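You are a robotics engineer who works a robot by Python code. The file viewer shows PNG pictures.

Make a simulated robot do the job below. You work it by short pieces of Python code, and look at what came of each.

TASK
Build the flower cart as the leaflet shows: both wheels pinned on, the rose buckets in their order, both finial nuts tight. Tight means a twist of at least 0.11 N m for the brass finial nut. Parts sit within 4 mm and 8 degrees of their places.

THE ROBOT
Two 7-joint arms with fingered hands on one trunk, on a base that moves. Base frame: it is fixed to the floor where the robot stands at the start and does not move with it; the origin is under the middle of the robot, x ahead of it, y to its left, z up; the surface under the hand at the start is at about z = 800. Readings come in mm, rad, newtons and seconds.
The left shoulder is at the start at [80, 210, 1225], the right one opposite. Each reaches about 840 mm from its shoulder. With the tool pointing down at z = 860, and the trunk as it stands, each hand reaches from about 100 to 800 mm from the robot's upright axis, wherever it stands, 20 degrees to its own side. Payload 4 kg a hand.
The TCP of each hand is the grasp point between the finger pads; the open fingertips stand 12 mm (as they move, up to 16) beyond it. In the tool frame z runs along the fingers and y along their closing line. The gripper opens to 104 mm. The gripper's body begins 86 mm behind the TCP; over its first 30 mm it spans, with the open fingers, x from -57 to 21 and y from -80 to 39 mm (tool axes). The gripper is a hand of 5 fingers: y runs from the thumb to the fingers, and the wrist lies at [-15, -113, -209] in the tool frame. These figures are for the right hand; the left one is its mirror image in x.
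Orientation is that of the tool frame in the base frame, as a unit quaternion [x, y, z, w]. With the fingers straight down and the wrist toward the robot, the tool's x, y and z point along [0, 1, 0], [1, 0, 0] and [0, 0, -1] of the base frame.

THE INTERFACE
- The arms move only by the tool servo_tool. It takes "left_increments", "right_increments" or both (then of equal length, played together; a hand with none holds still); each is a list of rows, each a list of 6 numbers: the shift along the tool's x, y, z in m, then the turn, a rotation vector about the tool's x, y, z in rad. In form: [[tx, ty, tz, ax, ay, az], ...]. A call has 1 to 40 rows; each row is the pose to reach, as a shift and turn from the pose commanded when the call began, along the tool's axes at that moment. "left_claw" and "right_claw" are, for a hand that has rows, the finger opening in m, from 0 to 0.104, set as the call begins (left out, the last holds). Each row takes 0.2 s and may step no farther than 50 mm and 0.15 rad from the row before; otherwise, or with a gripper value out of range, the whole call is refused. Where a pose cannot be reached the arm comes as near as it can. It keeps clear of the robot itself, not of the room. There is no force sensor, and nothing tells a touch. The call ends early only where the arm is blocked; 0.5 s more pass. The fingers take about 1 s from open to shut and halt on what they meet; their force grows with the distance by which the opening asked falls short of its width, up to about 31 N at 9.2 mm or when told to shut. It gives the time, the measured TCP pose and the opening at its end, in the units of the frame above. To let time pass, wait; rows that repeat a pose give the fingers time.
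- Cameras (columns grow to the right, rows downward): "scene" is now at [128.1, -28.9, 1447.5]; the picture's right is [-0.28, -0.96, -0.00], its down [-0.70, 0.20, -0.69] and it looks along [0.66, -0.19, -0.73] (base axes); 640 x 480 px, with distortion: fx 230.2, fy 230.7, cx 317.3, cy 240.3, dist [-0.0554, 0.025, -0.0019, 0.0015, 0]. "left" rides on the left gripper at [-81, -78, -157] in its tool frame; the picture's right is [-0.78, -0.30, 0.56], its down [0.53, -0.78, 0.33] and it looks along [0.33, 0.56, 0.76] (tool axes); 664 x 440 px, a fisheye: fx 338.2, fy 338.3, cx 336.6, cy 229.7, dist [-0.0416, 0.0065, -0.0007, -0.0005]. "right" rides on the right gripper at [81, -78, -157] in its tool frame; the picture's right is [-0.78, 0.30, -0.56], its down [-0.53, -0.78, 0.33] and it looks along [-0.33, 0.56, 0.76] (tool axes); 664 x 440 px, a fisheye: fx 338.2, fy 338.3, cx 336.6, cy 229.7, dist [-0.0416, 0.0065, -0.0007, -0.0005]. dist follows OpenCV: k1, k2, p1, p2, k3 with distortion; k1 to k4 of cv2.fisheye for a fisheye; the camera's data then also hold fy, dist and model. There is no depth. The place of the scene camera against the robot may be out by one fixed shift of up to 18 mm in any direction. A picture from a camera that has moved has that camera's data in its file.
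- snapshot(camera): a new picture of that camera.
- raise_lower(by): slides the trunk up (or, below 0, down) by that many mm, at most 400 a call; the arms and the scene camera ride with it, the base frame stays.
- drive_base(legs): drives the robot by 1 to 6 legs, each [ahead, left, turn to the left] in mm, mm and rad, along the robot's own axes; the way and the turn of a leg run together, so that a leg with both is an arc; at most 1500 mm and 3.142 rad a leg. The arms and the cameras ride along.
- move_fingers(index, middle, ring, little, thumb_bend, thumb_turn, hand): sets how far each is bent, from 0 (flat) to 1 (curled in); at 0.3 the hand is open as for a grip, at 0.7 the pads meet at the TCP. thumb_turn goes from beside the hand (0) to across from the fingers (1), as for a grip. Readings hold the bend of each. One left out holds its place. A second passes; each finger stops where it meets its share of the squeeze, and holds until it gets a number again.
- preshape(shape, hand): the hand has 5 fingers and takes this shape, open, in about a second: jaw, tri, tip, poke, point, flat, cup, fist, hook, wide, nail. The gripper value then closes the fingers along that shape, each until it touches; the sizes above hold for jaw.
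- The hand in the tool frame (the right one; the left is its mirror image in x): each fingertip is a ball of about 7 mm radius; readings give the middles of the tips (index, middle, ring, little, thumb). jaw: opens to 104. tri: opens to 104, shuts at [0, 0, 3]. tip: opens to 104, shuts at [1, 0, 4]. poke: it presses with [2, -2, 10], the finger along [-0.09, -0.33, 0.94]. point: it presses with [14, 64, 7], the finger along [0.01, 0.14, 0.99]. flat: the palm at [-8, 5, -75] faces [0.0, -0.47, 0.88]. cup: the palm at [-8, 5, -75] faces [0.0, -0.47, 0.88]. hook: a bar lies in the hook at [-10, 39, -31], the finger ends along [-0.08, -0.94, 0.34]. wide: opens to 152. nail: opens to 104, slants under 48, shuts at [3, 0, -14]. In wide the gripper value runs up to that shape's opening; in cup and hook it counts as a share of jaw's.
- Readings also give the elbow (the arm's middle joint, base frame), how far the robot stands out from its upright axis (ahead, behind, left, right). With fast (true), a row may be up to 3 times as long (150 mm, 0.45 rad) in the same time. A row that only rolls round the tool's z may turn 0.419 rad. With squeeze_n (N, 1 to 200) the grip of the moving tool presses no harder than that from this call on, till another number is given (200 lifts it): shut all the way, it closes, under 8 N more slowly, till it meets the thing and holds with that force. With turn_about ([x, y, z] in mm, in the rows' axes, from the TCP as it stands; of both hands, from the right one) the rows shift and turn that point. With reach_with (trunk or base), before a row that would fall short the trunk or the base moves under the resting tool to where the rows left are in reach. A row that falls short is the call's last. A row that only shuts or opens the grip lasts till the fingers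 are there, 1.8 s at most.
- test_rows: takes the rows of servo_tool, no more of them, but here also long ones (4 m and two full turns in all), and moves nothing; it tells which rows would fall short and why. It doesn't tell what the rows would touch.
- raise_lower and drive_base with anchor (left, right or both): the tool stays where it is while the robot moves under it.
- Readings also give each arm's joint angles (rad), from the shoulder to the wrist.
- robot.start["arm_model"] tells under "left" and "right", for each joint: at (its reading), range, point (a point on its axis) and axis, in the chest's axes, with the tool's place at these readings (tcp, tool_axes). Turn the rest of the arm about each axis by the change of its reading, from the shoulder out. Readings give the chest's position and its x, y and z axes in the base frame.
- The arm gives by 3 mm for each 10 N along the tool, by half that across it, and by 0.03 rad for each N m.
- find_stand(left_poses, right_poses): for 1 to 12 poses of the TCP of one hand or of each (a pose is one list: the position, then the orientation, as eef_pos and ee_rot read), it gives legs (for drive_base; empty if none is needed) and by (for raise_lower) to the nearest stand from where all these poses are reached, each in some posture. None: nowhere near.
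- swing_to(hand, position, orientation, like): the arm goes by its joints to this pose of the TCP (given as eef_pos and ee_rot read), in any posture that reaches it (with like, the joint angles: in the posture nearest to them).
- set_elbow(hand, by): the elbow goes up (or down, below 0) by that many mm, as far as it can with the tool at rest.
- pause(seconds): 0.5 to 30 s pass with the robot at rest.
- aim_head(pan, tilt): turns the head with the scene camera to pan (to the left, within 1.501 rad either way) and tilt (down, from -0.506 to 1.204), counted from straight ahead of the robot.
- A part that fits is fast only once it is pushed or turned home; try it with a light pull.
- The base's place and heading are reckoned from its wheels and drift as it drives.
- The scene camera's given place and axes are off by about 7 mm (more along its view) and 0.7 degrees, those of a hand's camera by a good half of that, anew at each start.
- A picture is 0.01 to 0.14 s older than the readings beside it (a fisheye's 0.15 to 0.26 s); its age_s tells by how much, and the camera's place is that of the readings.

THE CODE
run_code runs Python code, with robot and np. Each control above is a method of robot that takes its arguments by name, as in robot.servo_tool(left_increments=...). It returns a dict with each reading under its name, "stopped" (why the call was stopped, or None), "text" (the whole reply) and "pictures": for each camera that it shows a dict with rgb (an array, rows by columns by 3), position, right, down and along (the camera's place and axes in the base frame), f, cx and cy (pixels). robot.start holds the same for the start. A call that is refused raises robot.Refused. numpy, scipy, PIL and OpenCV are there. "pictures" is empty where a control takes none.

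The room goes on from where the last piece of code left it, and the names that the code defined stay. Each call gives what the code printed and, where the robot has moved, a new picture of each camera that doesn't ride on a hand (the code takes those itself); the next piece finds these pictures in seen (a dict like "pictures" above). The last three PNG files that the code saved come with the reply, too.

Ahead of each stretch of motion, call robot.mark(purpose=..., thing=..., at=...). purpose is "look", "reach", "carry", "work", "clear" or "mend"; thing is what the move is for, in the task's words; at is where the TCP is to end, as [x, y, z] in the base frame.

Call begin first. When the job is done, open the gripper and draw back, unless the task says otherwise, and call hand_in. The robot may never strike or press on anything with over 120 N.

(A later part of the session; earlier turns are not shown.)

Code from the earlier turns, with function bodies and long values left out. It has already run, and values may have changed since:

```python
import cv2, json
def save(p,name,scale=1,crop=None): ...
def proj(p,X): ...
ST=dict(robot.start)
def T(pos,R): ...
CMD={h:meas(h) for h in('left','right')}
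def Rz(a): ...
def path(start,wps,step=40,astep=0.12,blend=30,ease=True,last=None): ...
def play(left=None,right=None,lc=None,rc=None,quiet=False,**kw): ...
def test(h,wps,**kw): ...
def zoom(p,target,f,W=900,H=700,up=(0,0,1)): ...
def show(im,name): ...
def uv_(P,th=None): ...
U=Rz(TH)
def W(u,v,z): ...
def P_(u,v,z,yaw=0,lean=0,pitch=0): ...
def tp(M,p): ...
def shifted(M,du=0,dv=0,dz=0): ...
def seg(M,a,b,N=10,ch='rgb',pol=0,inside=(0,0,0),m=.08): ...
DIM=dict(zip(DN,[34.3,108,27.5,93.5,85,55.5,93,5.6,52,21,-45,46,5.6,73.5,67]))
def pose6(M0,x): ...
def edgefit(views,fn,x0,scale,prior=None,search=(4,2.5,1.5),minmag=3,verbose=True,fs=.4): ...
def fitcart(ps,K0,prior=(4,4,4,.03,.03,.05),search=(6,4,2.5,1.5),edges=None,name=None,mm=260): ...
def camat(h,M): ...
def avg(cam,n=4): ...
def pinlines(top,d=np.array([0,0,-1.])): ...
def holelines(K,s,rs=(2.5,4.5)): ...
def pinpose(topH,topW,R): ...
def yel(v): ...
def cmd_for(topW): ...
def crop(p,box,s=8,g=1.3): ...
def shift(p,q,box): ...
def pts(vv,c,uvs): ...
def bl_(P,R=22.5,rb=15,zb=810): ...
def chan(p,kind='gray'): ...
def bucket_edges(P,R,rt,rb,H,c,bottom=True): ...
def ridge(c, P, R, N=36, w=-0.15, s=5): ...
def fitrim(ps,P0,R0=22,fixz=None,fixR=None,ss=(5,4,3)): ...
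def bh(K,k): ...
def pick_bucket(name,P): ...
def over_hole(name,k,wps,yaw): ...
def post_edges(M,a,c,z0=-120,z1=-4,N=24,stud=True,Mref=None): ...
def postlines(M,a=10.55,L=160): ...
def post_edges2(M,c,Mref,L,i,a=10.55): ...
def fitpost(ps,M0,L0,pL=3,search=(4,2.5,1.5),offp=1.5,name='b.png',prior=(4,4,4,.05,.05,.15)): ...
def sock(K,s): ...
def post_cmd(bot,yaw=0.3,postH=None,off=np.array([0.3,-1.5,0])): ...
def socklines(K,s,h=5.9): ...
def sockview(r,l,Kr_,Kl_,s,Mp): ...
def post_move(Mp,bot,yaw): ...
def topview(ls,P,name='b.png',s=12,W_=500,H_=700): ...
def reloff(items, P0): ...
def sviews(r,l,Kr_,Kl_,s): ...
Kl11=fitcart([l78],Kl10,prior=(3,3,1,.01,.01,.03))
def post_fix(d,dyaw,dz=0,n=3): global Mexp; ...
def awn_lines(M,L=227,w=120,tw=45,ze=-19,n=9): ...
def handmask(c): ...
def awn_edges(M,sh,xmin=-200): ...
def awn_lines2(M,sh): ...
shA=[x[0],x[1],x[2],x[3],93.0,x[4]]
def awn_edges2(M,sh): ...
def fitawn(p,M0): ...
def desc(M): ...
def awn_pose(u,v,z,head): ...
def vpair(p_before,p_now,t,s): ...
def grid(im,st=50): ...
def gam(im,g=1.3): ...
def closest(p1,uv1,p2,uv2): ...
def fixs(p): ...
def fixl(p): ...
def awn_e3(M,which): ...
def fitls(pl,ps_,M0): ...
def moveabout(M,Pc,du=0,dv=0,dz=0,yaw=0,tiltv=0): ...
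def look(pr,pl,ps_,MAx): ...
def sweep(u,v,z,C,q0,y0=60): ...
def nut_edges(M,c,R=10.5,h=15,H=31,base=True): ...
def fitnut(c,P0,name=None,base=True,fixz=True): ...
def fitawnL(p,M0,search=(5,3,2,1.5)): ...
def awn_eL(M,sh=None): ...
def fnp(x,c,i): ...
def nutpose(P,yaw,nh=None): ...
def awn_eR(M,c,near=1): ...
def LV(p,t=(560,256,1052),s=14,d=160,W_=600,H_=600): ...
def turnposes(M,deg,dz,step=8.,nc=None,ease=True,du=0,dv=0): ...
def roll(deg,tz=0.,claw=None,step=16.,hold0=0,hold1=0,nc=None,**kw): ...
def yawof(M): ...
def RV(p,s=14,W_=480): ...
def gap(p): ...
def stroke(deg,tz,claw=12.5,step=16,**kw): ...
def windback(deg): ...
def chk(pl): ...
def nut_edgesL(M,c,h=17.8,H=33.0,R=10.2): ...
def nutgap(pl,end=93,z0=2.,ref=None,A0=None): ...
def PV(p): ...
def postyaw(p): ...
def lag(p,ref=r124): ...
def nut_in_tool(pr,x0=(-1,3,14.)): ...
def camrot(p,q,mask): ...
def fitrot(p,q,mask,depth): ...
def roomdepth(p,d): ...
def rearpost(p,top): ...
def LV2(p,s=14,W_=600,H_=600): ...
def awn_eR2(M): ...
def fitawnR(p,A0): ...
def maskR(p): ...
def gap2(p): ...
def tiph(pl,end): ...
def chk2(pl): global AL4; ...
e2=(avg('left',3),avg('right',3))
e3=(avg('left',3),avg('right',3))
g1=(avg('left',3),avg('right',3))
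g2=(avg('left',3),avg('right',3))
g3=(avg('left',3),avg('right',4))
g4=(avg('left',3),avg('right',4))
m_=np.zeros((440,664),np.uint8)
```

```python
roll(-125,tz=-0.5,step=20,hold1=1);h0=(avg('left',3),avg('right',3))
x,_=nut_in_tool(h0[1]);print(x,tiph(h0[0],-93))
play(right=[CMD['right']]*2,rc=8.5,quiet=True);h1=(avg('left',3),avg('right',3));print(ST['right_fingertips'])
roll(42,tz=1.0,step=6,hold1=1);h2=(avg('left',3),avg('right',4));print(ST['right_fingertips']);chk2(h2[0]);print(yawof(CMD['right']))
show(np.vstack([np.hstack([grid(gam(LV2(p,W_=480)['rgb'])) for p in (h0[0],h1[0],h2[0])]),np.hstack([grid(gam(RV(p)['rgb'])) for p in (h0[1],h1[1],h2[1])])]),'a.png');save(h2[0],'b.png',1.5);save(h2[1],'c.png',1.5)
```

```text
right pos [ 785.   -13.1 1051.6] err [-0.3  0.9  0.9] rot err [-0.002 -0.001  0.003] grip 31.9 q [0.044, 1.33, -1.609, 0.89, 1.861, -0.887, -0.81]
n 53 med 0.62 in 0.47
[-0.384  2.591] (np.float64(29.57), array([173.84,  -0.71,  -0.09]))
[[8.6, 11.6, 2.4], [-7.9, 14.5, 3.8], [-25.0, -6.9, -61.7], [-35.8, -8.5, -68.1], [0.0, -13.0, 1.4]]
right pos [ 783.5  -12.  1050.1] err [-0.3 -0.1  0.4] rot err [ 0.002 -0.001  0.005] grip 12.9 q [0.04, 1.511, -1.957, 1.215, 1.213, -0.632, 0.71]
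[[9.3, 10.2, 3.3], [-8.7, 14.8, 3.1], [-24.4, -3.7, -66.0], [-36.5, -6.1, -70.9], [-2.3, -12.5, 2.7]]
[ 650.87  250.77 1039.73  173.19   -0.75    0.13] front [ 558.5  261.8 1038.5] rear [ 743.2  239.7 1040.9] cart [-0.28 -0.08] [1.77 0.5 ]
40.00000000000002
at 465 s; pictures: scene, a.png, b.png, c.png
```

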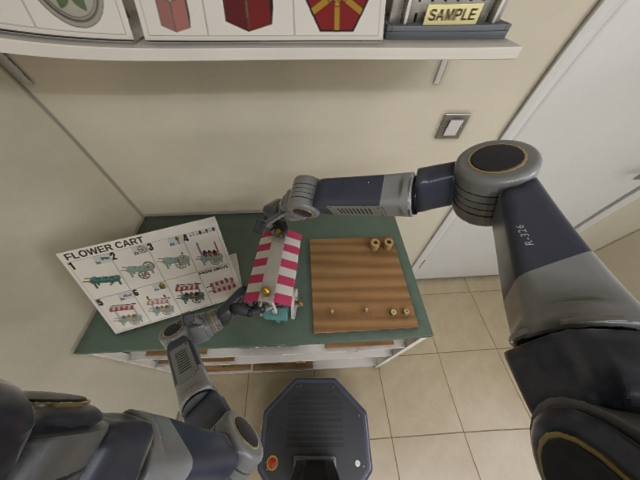

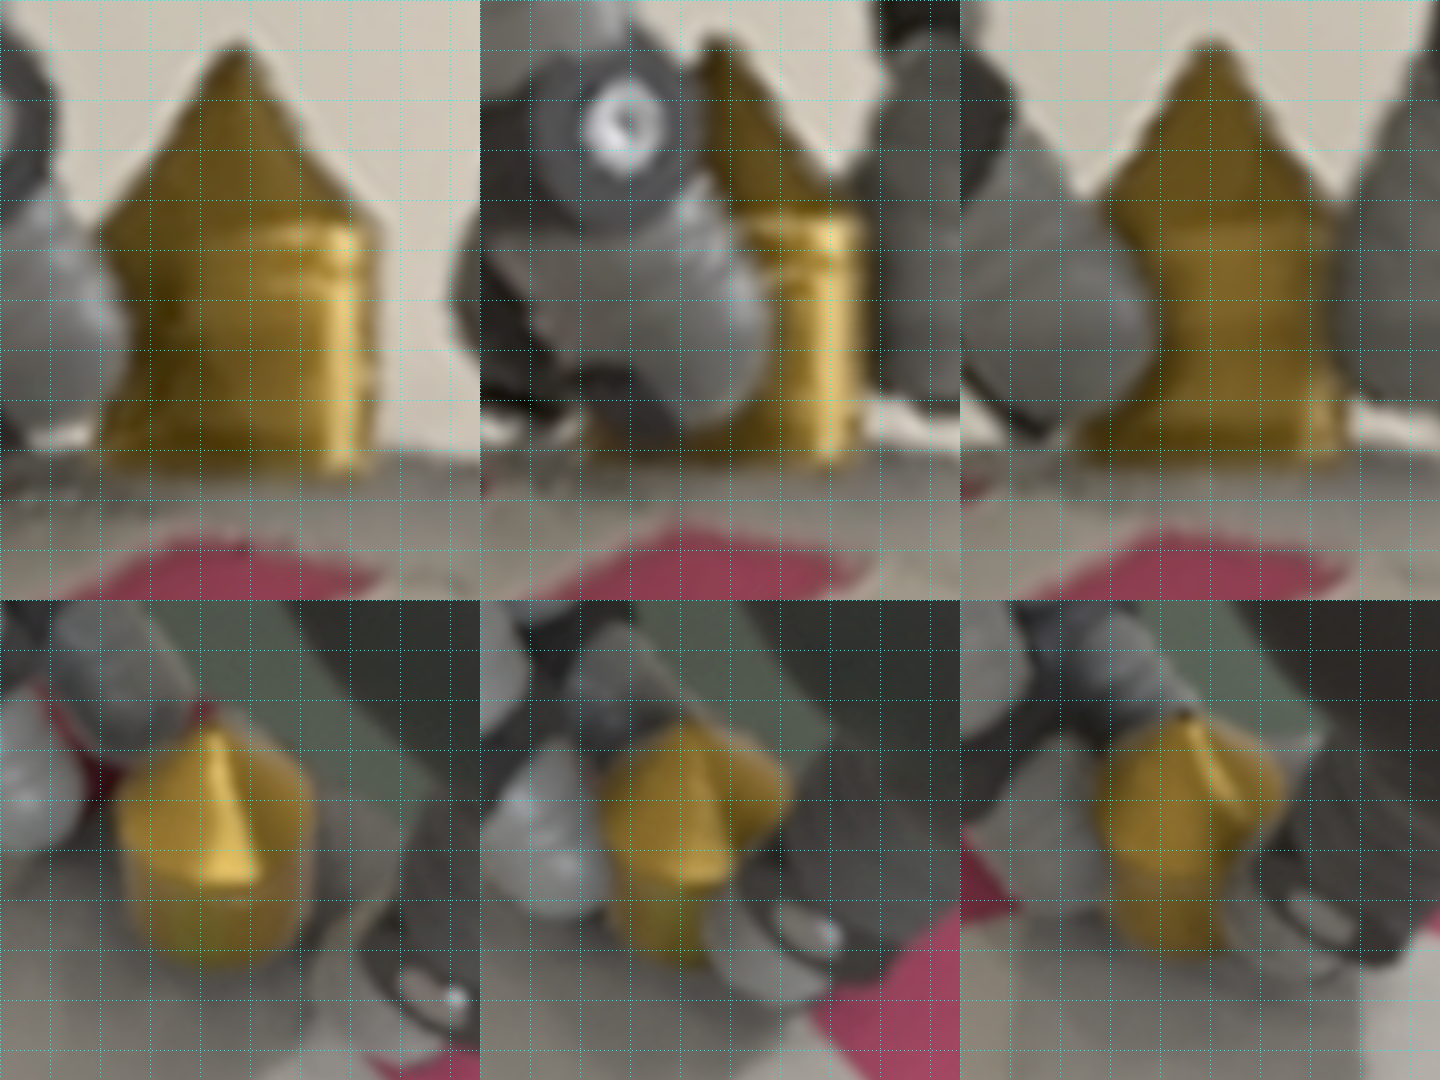

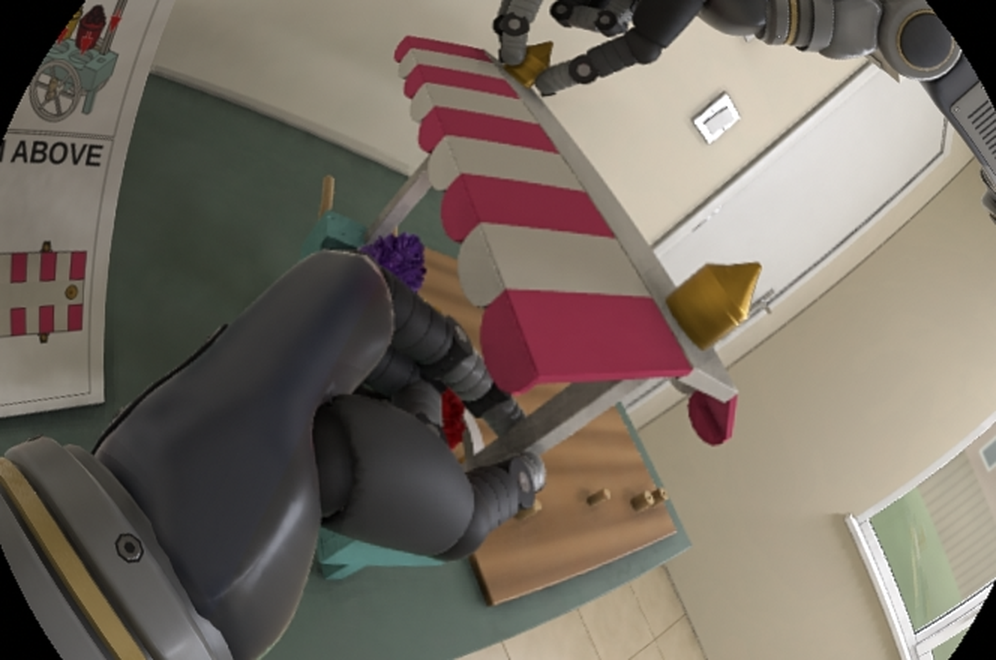

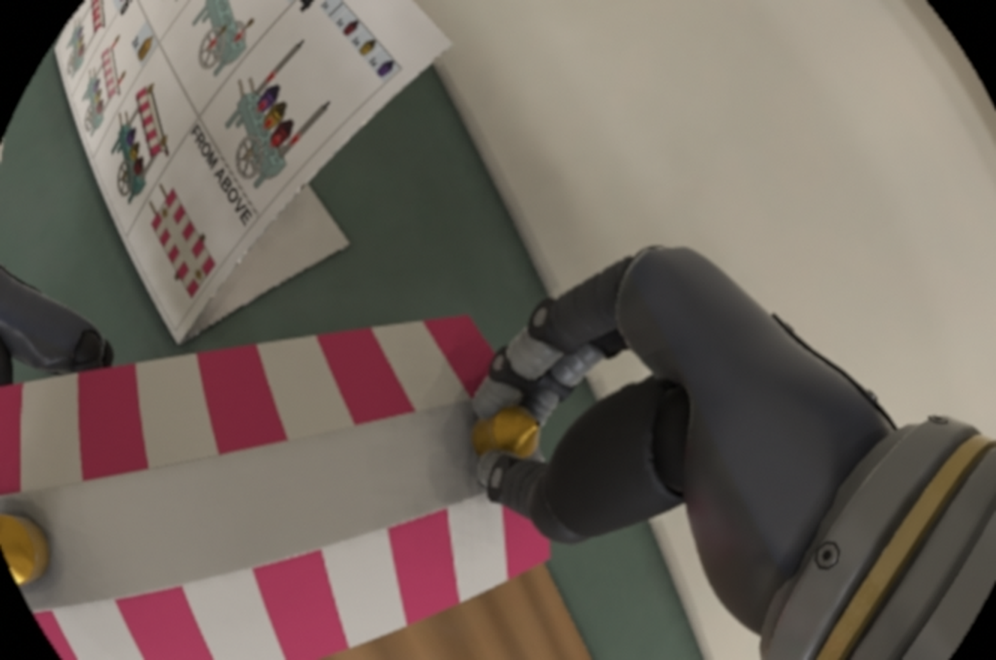

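```python
roll(15,step=5,hold1=1);h3=(avg('left',3),avg('right',4));print(ST['right_fingertips']);chk2(h3[0])
play(right=[CMD['right']]*2,rc=32,quiet=True);h4=(avg('left',4),avg('right',4))
m_=np.zeros((440,664),np.uint8);m_[12:200,45:330]=1;m_[200:250,40:200]=1;m_[395:435,330:470]=1;m_[100:170,330:400]=1
print('right cam turn on release',fitrot(h3[1],h4[1],m_,roomdepth))
chk2(h4[0]);print(tiph(h4[0],93),tiph(h4[0],-93))
show(np.vstack([np.hstack([grid(gam(LV2(p,W_=480)['rgb'])) for p in (h2[0],h3[0],h4[0])]),np.hstack([grid(gam(RV(p)['rgb'])) for p in (h2[1],h3[1],h4[1])])]),'a.png');show((h3[1]['rgb']*(0.4+0.6*m_[...,None])).astype(np.uint8),'c.png')
```

```text
right pos [ 782.6  -11.4 1049.5] err [-1.1 -0.4 -0.2] rot err [-0.     0.003  0.003] grip 8.3 q [-0.023, 1.522, -1.977, 1.237, 1.021, -0.785, 1.147]
[[8.9, 10.6, 4.2], [-8.1, 11.8, 3.9], [-25.7, -6.7, -56.3], [-35.8, -7.7, -63.3], [1.3, -12.0, 3.3]]
[ 650.82  242.67 1038.88  169.47   -0.48   -1.05] front [ 559.4  259.7 1038.1] rear [ 742.3  225.7 1039.7] cart [-0.7  -1.49] [11.67  4.48]
right cam turn on release (array([ 0.23, -0.87,  0.7 ]), array([ 0.31, -0.25,  0.29]), 148, np.float64(0.025))
[ 650.39  242.59 1039.43  169.34   -0.54   -1.13] front [ 559.   259.8 1038.5] rear [ 741.8  225.4 1040.3] cart [-0.61 -1.48] [12.13  4.45]
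(np.float64(30.43), array([169.37,  -0.54,  -1.09])) (np.float64(29.36), array([169.37,  -0.54,  -1.09]))
at 469 s; pictures: scene, a.png, c.png
```

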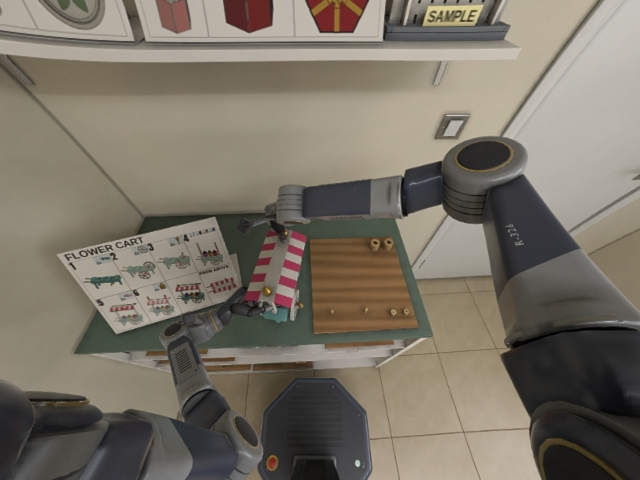

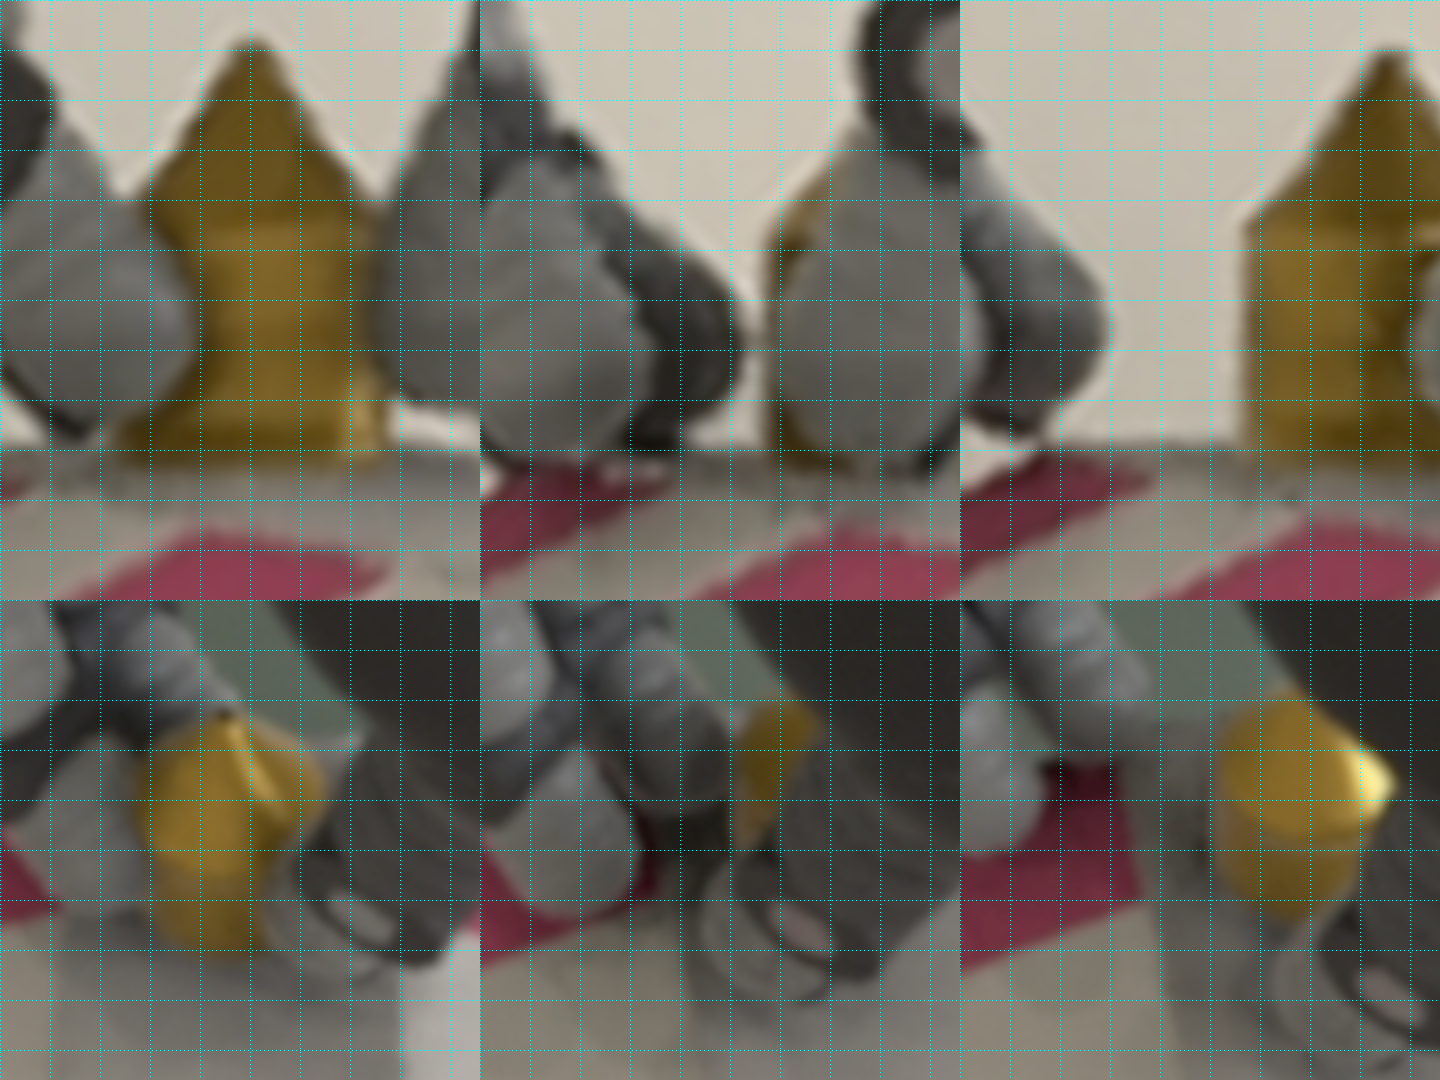

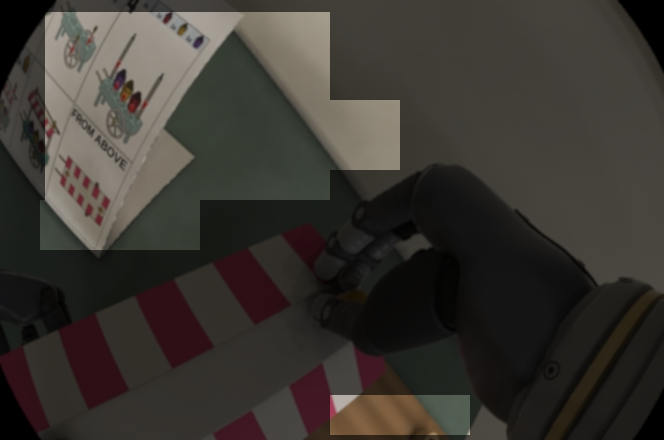

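```python
RE=P_(600,20,1070,75)
wr=[shifted(CMD['right'],0,0,50),P_(690,130,1110,50),RE]
LE1=CMD['left']@T([0,0,-75],np.eye(3));LE=P_(555,440,990,-12,-72,0)
print(test('right',wr),test('left',[LE1,LE]))
robot.mark(purpose='clear',thing='flower cart',at=list(map(float,RE[:3,3])))
up=path(CMD['right'],[wr[0]],step=16,ease=False)
pr_=path(CMD['right'],wr,step=30,blend=18)
pl_=[CMD['left']]*3+path(CMD['left'],[LE1,LE],step=22,blend=25)
print([uv_(p[:3,3]).round() for p in pr_[:5]])
play(left=pl_+[LE],right=pr_+[RE],lc=38,rc=40)
r140=avg('right',6); l130=avg('left',6); sc140=avg('scene',6)
save(l130,'a.png',1.5);save(r140,'b.png',1.5)
```

```text
every row is in reach
right fingertips at the last pose, as now bent (base frame): [[580.0, -146.0, 1066.0], [594.0, -156.0, 1066.0], [592.0, -190.0, 1125.0], [600.0, -197.0, 1132.0], [561.0, -191.0, 1067.0]] every row is in reach
left fingertips at the last pose, as now bent (base frame): [[674.0, 235.0, 989.0], [695.0, 295.0, 997.0], [700.0, 306.0, 984.0], [703.0, 314.0, 974.0], [657.0, 246.0, 989.0]]
[array([ 747.,  238., 1067.]), array([ 745.,  236., 1092.]), array([ 736.,  218., 1102.]), array([ 723.,  194., 1104.]), array([ 710.,  169., 1106.])]
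left pos [666.4 242.2 987.1] err [ 0.4  1.1 -2.9] rot err [-0.005 -0.004 -0.001] grip 38.5 q [1.449, 0.36, -0.644, 1.0, 1.438, -1.869, -0.571]
right pos [ 573.9 -171.  1069.3] err [-1.4  0.5 -0.7] rot err [ 0.001 -0.004 -0.002] grip 37.9 q [0.955, 1.508, -1.934, 1.841, 1.81, -0.674, -0.67]
at 473 s; pictures: scene, a.png, b.png
```

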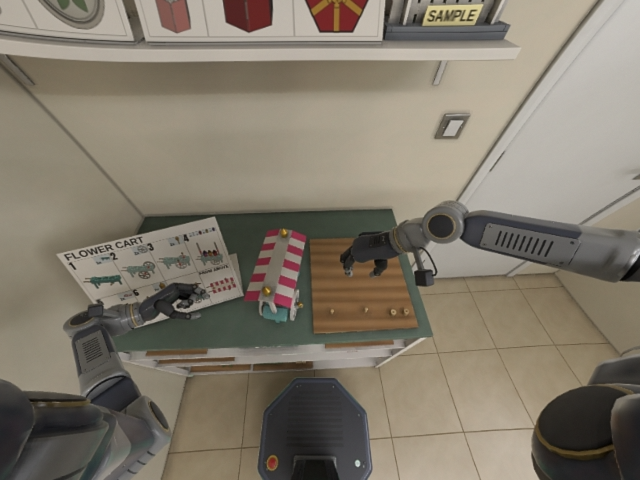

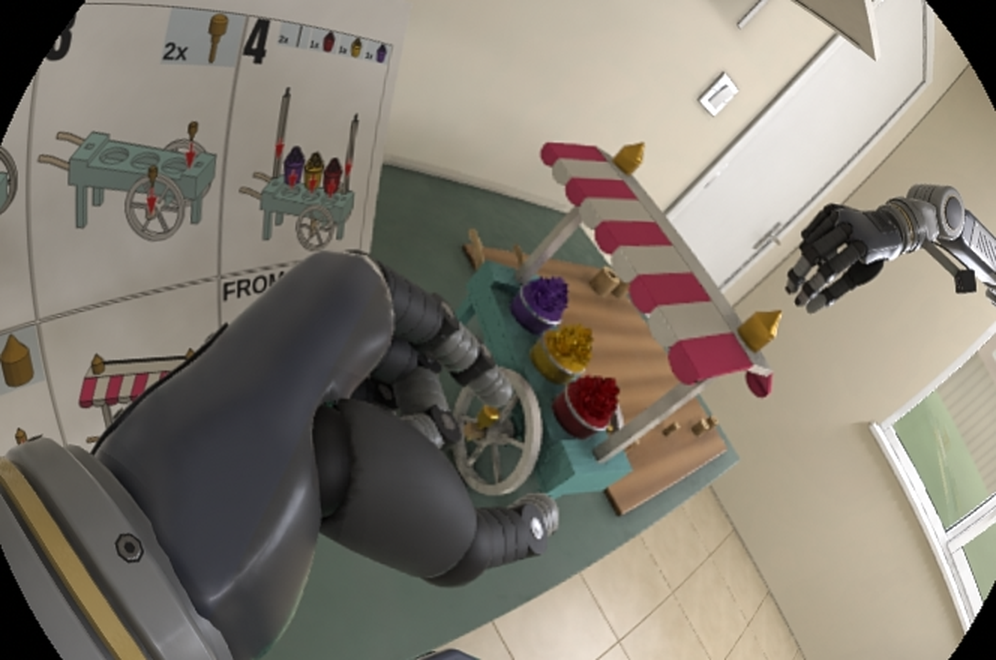

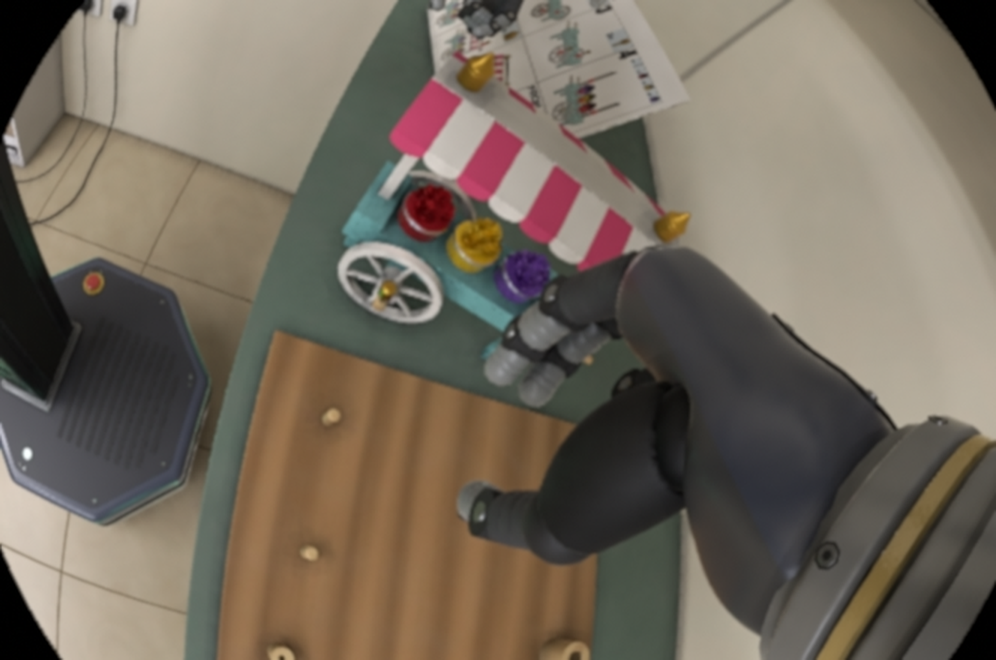

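```python
show(gam(zoom(l130,W(650,250,930),1250,W=1200,H=1000)['rgb']),'a.png');show(gam(zoom(r140,W(650,235,925),1600,W=1200,H=1000)['rgb']),'b.png')
show(gam(zoom(sc140,W(630,245,950),2400,W=800,H=900)['rgb']),'c.png')
print(Kl11.round(3),desc(Kl11))
```

```text
[[ -0.331   0.944   0.005 705.   ]
 [ -0.944  -0.331   0.013  31.696]
 [  0.014  -0.      1.    803.053]
 [  0.      0.      0.      1.   ]] [658.48 253.83 803.05 -90.83   0.79  -0.02]
at 473 s; pictures: a.png, b.png, c.png
```

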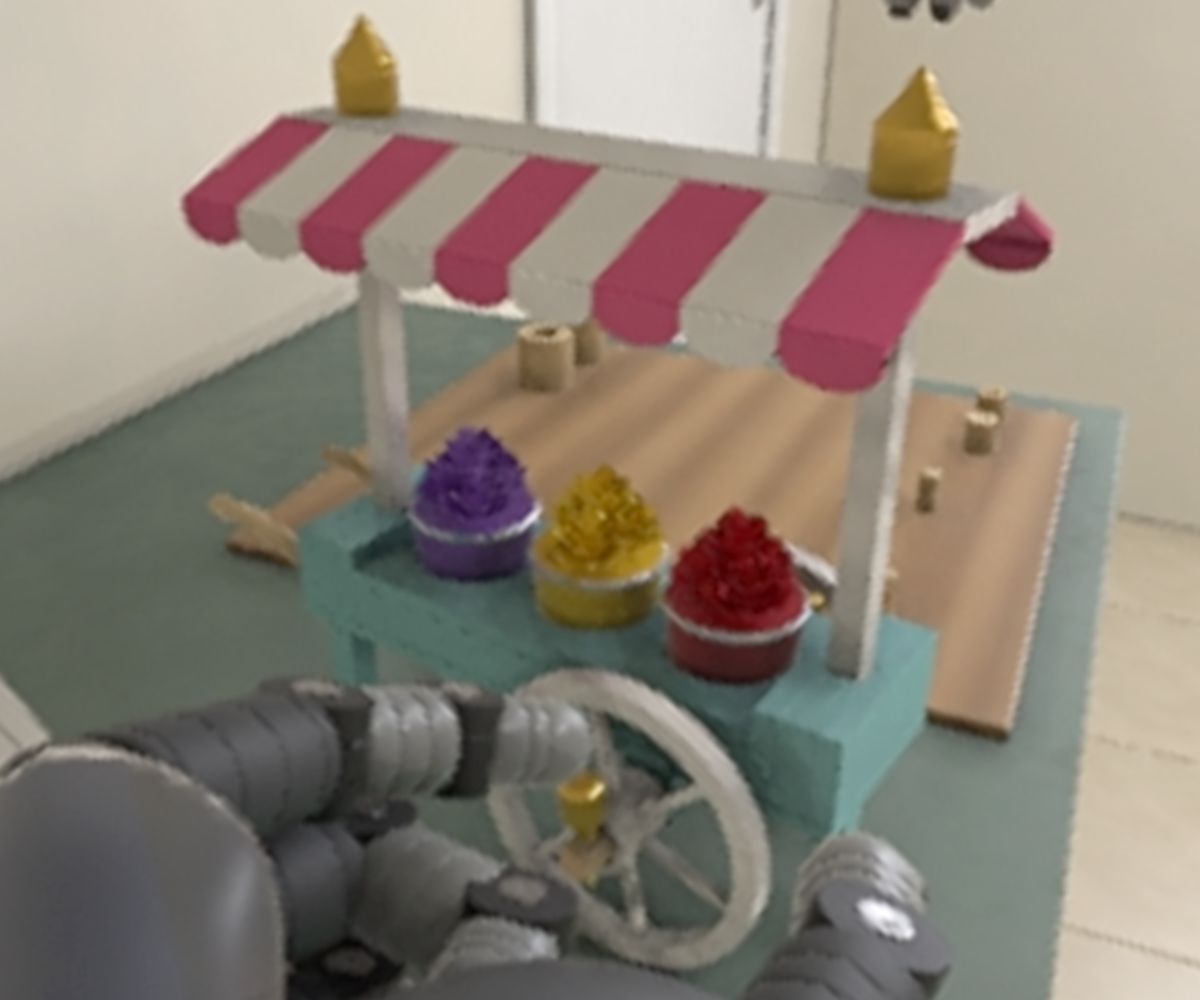

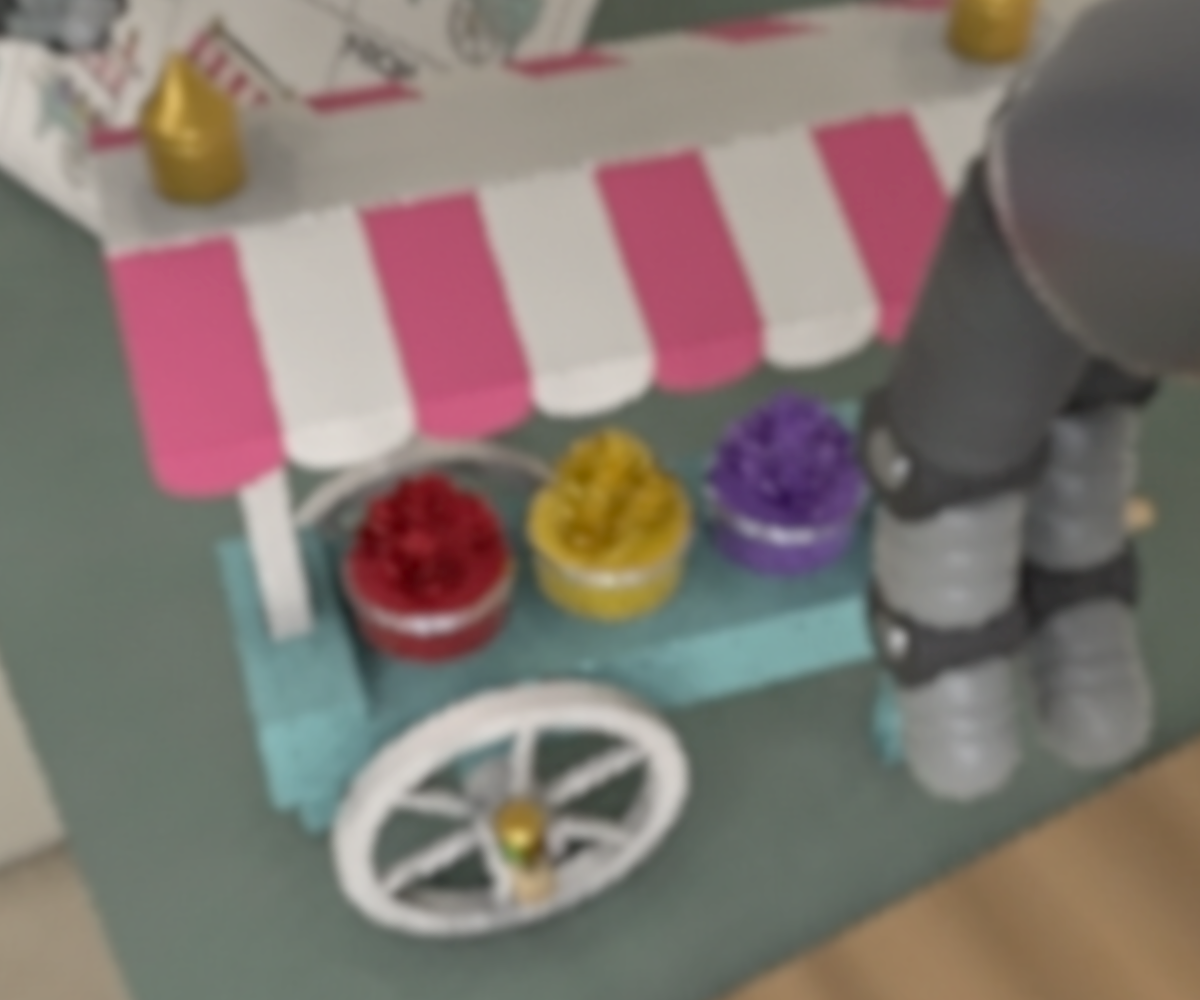

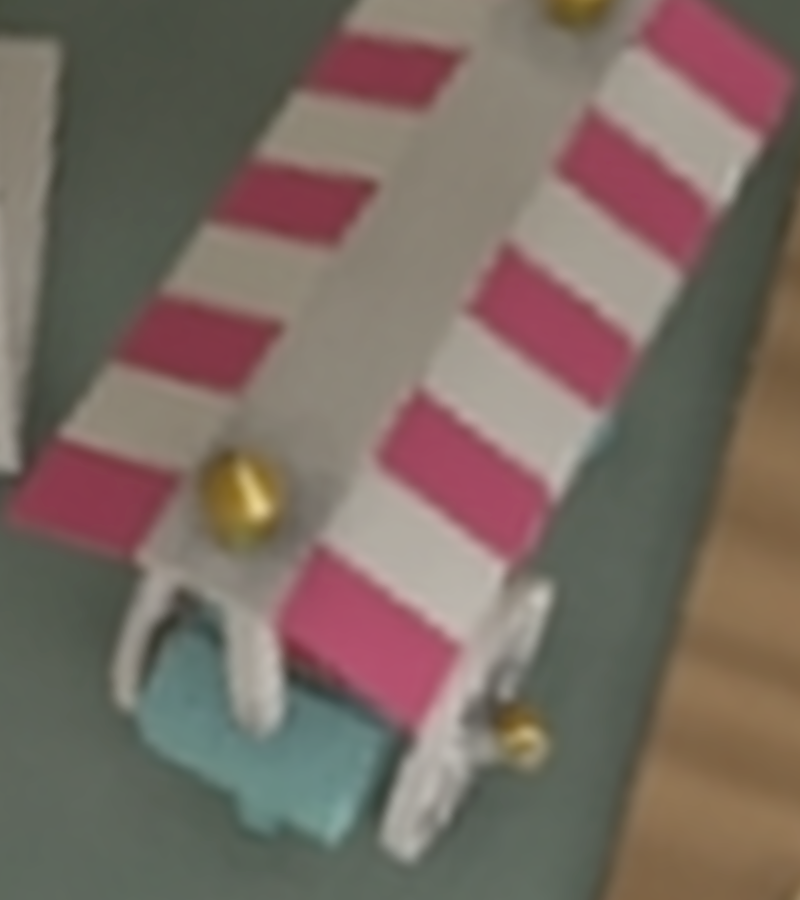

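```python
print(DIM)
A0=awn_pose(650,242.5,1039,169.4)
Al=fitawnL(l130,A0,search=(8,6,4,2.5,1.5));print('left',desc(Al),uv_(tp(Al,[93,0,0])),uv_(tp(Al,[-93,0,0])))
def awn_eR3(M):
    L,w,tw,ze,hx,hr=shA;E=[];xs=np.linspace(-L/2,L/2,10);s=1
    for i in range(3,9): E.append(seg(M,(xs[i],s*w/2,ze),(xs[i],s*tw/2,0),8,inside=(1,0,0),m=.12))
    for i in (2,4,6,8): E.append(seg(M,(xs[i],s*tw/2,0),(xs[i+1],s*tw/2,0),6,inside=(0,-s,0),m=.15))
    for i in (2,4,6): E.append(seg(M,(xs[i],-tw/2,0),(xs[i+1],-tw/2,0),6,inside=(0,s,0),m=.2))
    E.append(seg(M,(L/2,w/2,ze),(L/2,tw/2,0),10,inside=(-1,0,0),ch='sat',pol=0,m=.15))
    return E
A0=shifted(Al,5,-3,-2)
y,_=edgefit([r140],lambda y,c,i:awn_eR3(pose6(A0,y)),np.zeros(6),[1,1,1,.01,.01,.01],search=(6,4,2.5,1.5));Ar=pose6(A0,y);print('right',desc(Ar),uv_(tp(Ar,[93,0,0])),uv_(tp(Ar,[-93,0,0])))
def K_from(A,dz):
    d=desc(A);return T(W(d[0],d[1],dz),U@Rz(np.radians(d[3]-180-90)))
Kl=fitcart([l130],K_from(Al,803),name='a.png');Kr=fitcart([r140],K_from(Ar,801),name='b.png')
for nm,K,A in (('left',Kl,Al),('right',Kr,Ar)):
    Ki=np.linalg.inv(K);print(nm,desc(K),'awning centre in cart',tp(Ki,A[:3,3]).round(1),'holes',tp(Ki,tp(A,[93,0,0])).round(1),tp(Ki,tp(A,[-93,0,0])).round(1),'normal',(Ki[:3,:3]@A[:3,2]).round(3))
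```

```text
{'hw': 34.69477569313545, 'hl': 106.62690945766741, 'bw': 27.444672111057265, 'zt': 93.5, 'zd': 85.34163465334039, 'zb': 57.52791481195816, 'ss': 93.08121485791355, 'sh': 5.888653665699526, 'hp': 52.206046766277645, 'hr': 21.294602359799935, 'ay': -44.37425361431456, 'az': 45.47088629706504, 'ar': 6.009350146793658, 'at': 75.5, 'ah': 67}
n 132 med 0.17 in 0.92
left [ 651.76  242.42 1039.5   169.29   -0.64   -1.09] [ 560.39   259.695 1038.461] [ 743.14   225.139 1040.538]
n 99 med 0.25 in 0.89
right [ 655.62  236.35 1043.05  170.68    0.51   -9.  ] [ 563.855  251.41  1043.884] [ 747.393  221.298 1042.216]
n 185 med 0.32 in 0.68
cart axle [615.1 248.8 846.3] x [-0.199 -0.98   0.012] y [ 0.98  -0.199 -0.002]
n 191 med 0.28 in 0.75
cart axle [610.8 248.3 848.5] x [-0.171 -0.984  0.045] y [ 0.985 -0.172 -0.023]
left [ 658.41  239.51  800.72 -101.45    0.68   -0.14] awning centre in cart [  1.3  -7.7 238.8] holes [   2.5 -100.7  237.5] [  0.1  85.3 240. ] normal [ 0.031 -0.013  0.999]
right [653.17 238.84 802.1  -99.85   2.55  -1.3 ] awning centre in cart [ 12.8  -2.6 240.6] holes [ 13.7 -95.6 239.3] [ 11.9  90.4 241.9] normal [ 0.201 -0.012  0.98 ]
at 473 s; pictures: a.png, b.png
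```

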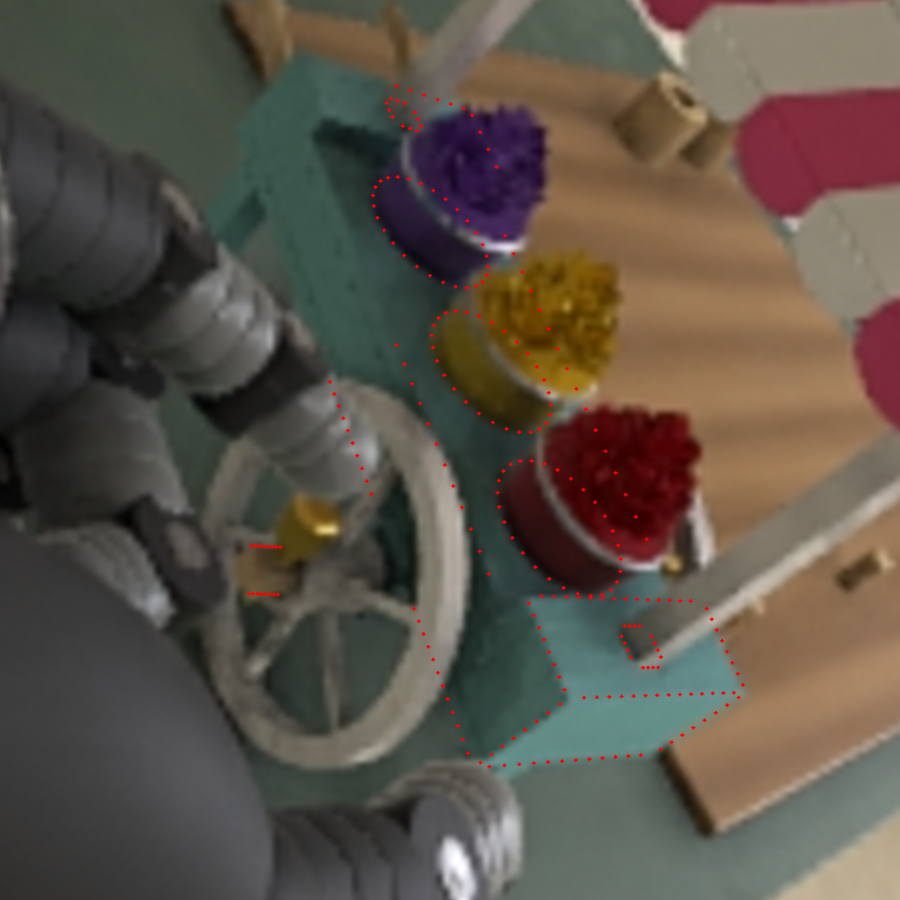

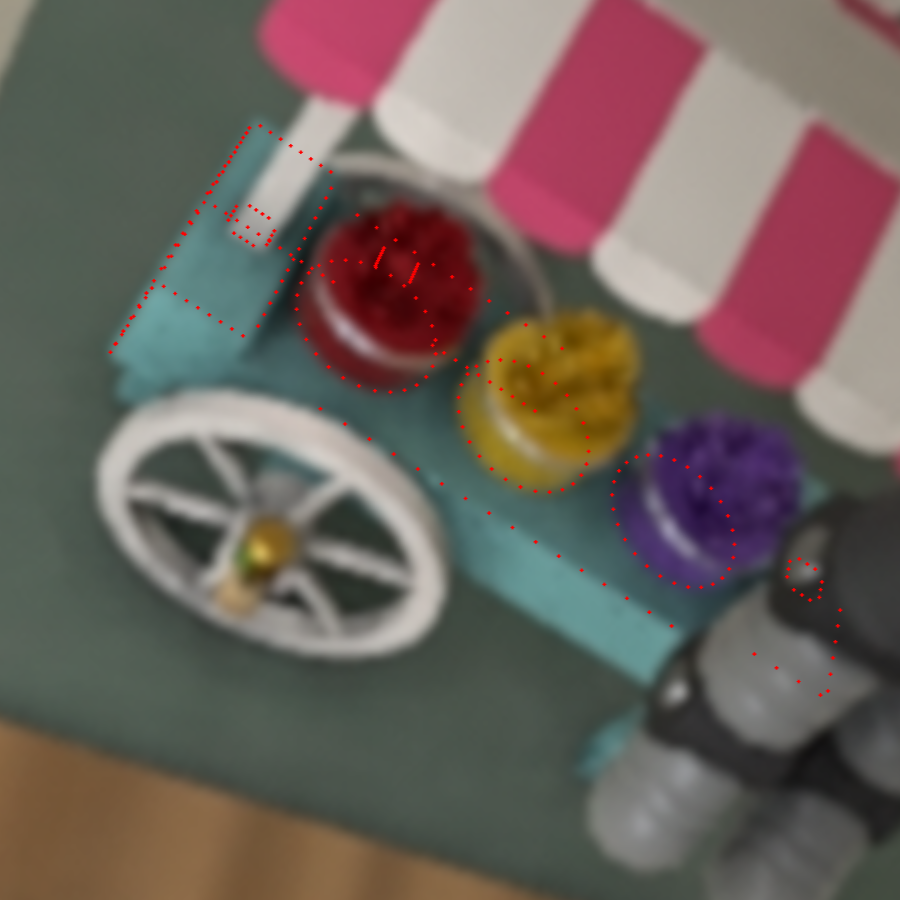

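```python
def level_view(p,az,f,W_=1300,H_=1000,cy=300):
    # horizontal-looking pinhole view: true verticals come out as picture columns
    z=U@np.array([np.cos(np.radians(az)),np.sin(np.radians(az)),0]);y=np.array([0,0,-1.]);x=np.cross(y,z)
    uu,vv=np.meshgrid(np.arange(W_)-W_/2,np.arange(H_)-cy);d=uu[...,None]*x+vv[...,None]*y+f*z
    uv=proj(p,(d.reshape(-1,3)+p['position'])).reshape(H_,W_,2).astype(np.float32)
    return dict(position=np.array(p['position']),right=x,down=y,along=z,f=f,fy=f,cx=W_/2,cy=cy,dist=np.zeros(5),model='radial',rgb=cv2.remap(p['rgb'],uv[...,0],uv[...,1],cv2.INTER_LANCZOS4))
print(uv_(l130['position']),uv_(r140['position']),uv_(sc140['position']))
VLl=level_view(l130,-72,1000,1400,1100,250);show(grid(gam(VLl['rgb']),100),'a.png')
VLr=level_view(r140,95,700,1400,1100,-150);show(grid(gam(VLr['rgb']),100),'b.png')
```

```text
[ 505.304  579.771 1111.2  ] [ 500.41   -34.128 1224.7  ] [ 318.294  143.554 1595.   ]
at 473 s; pictures: a.png, b.png
```

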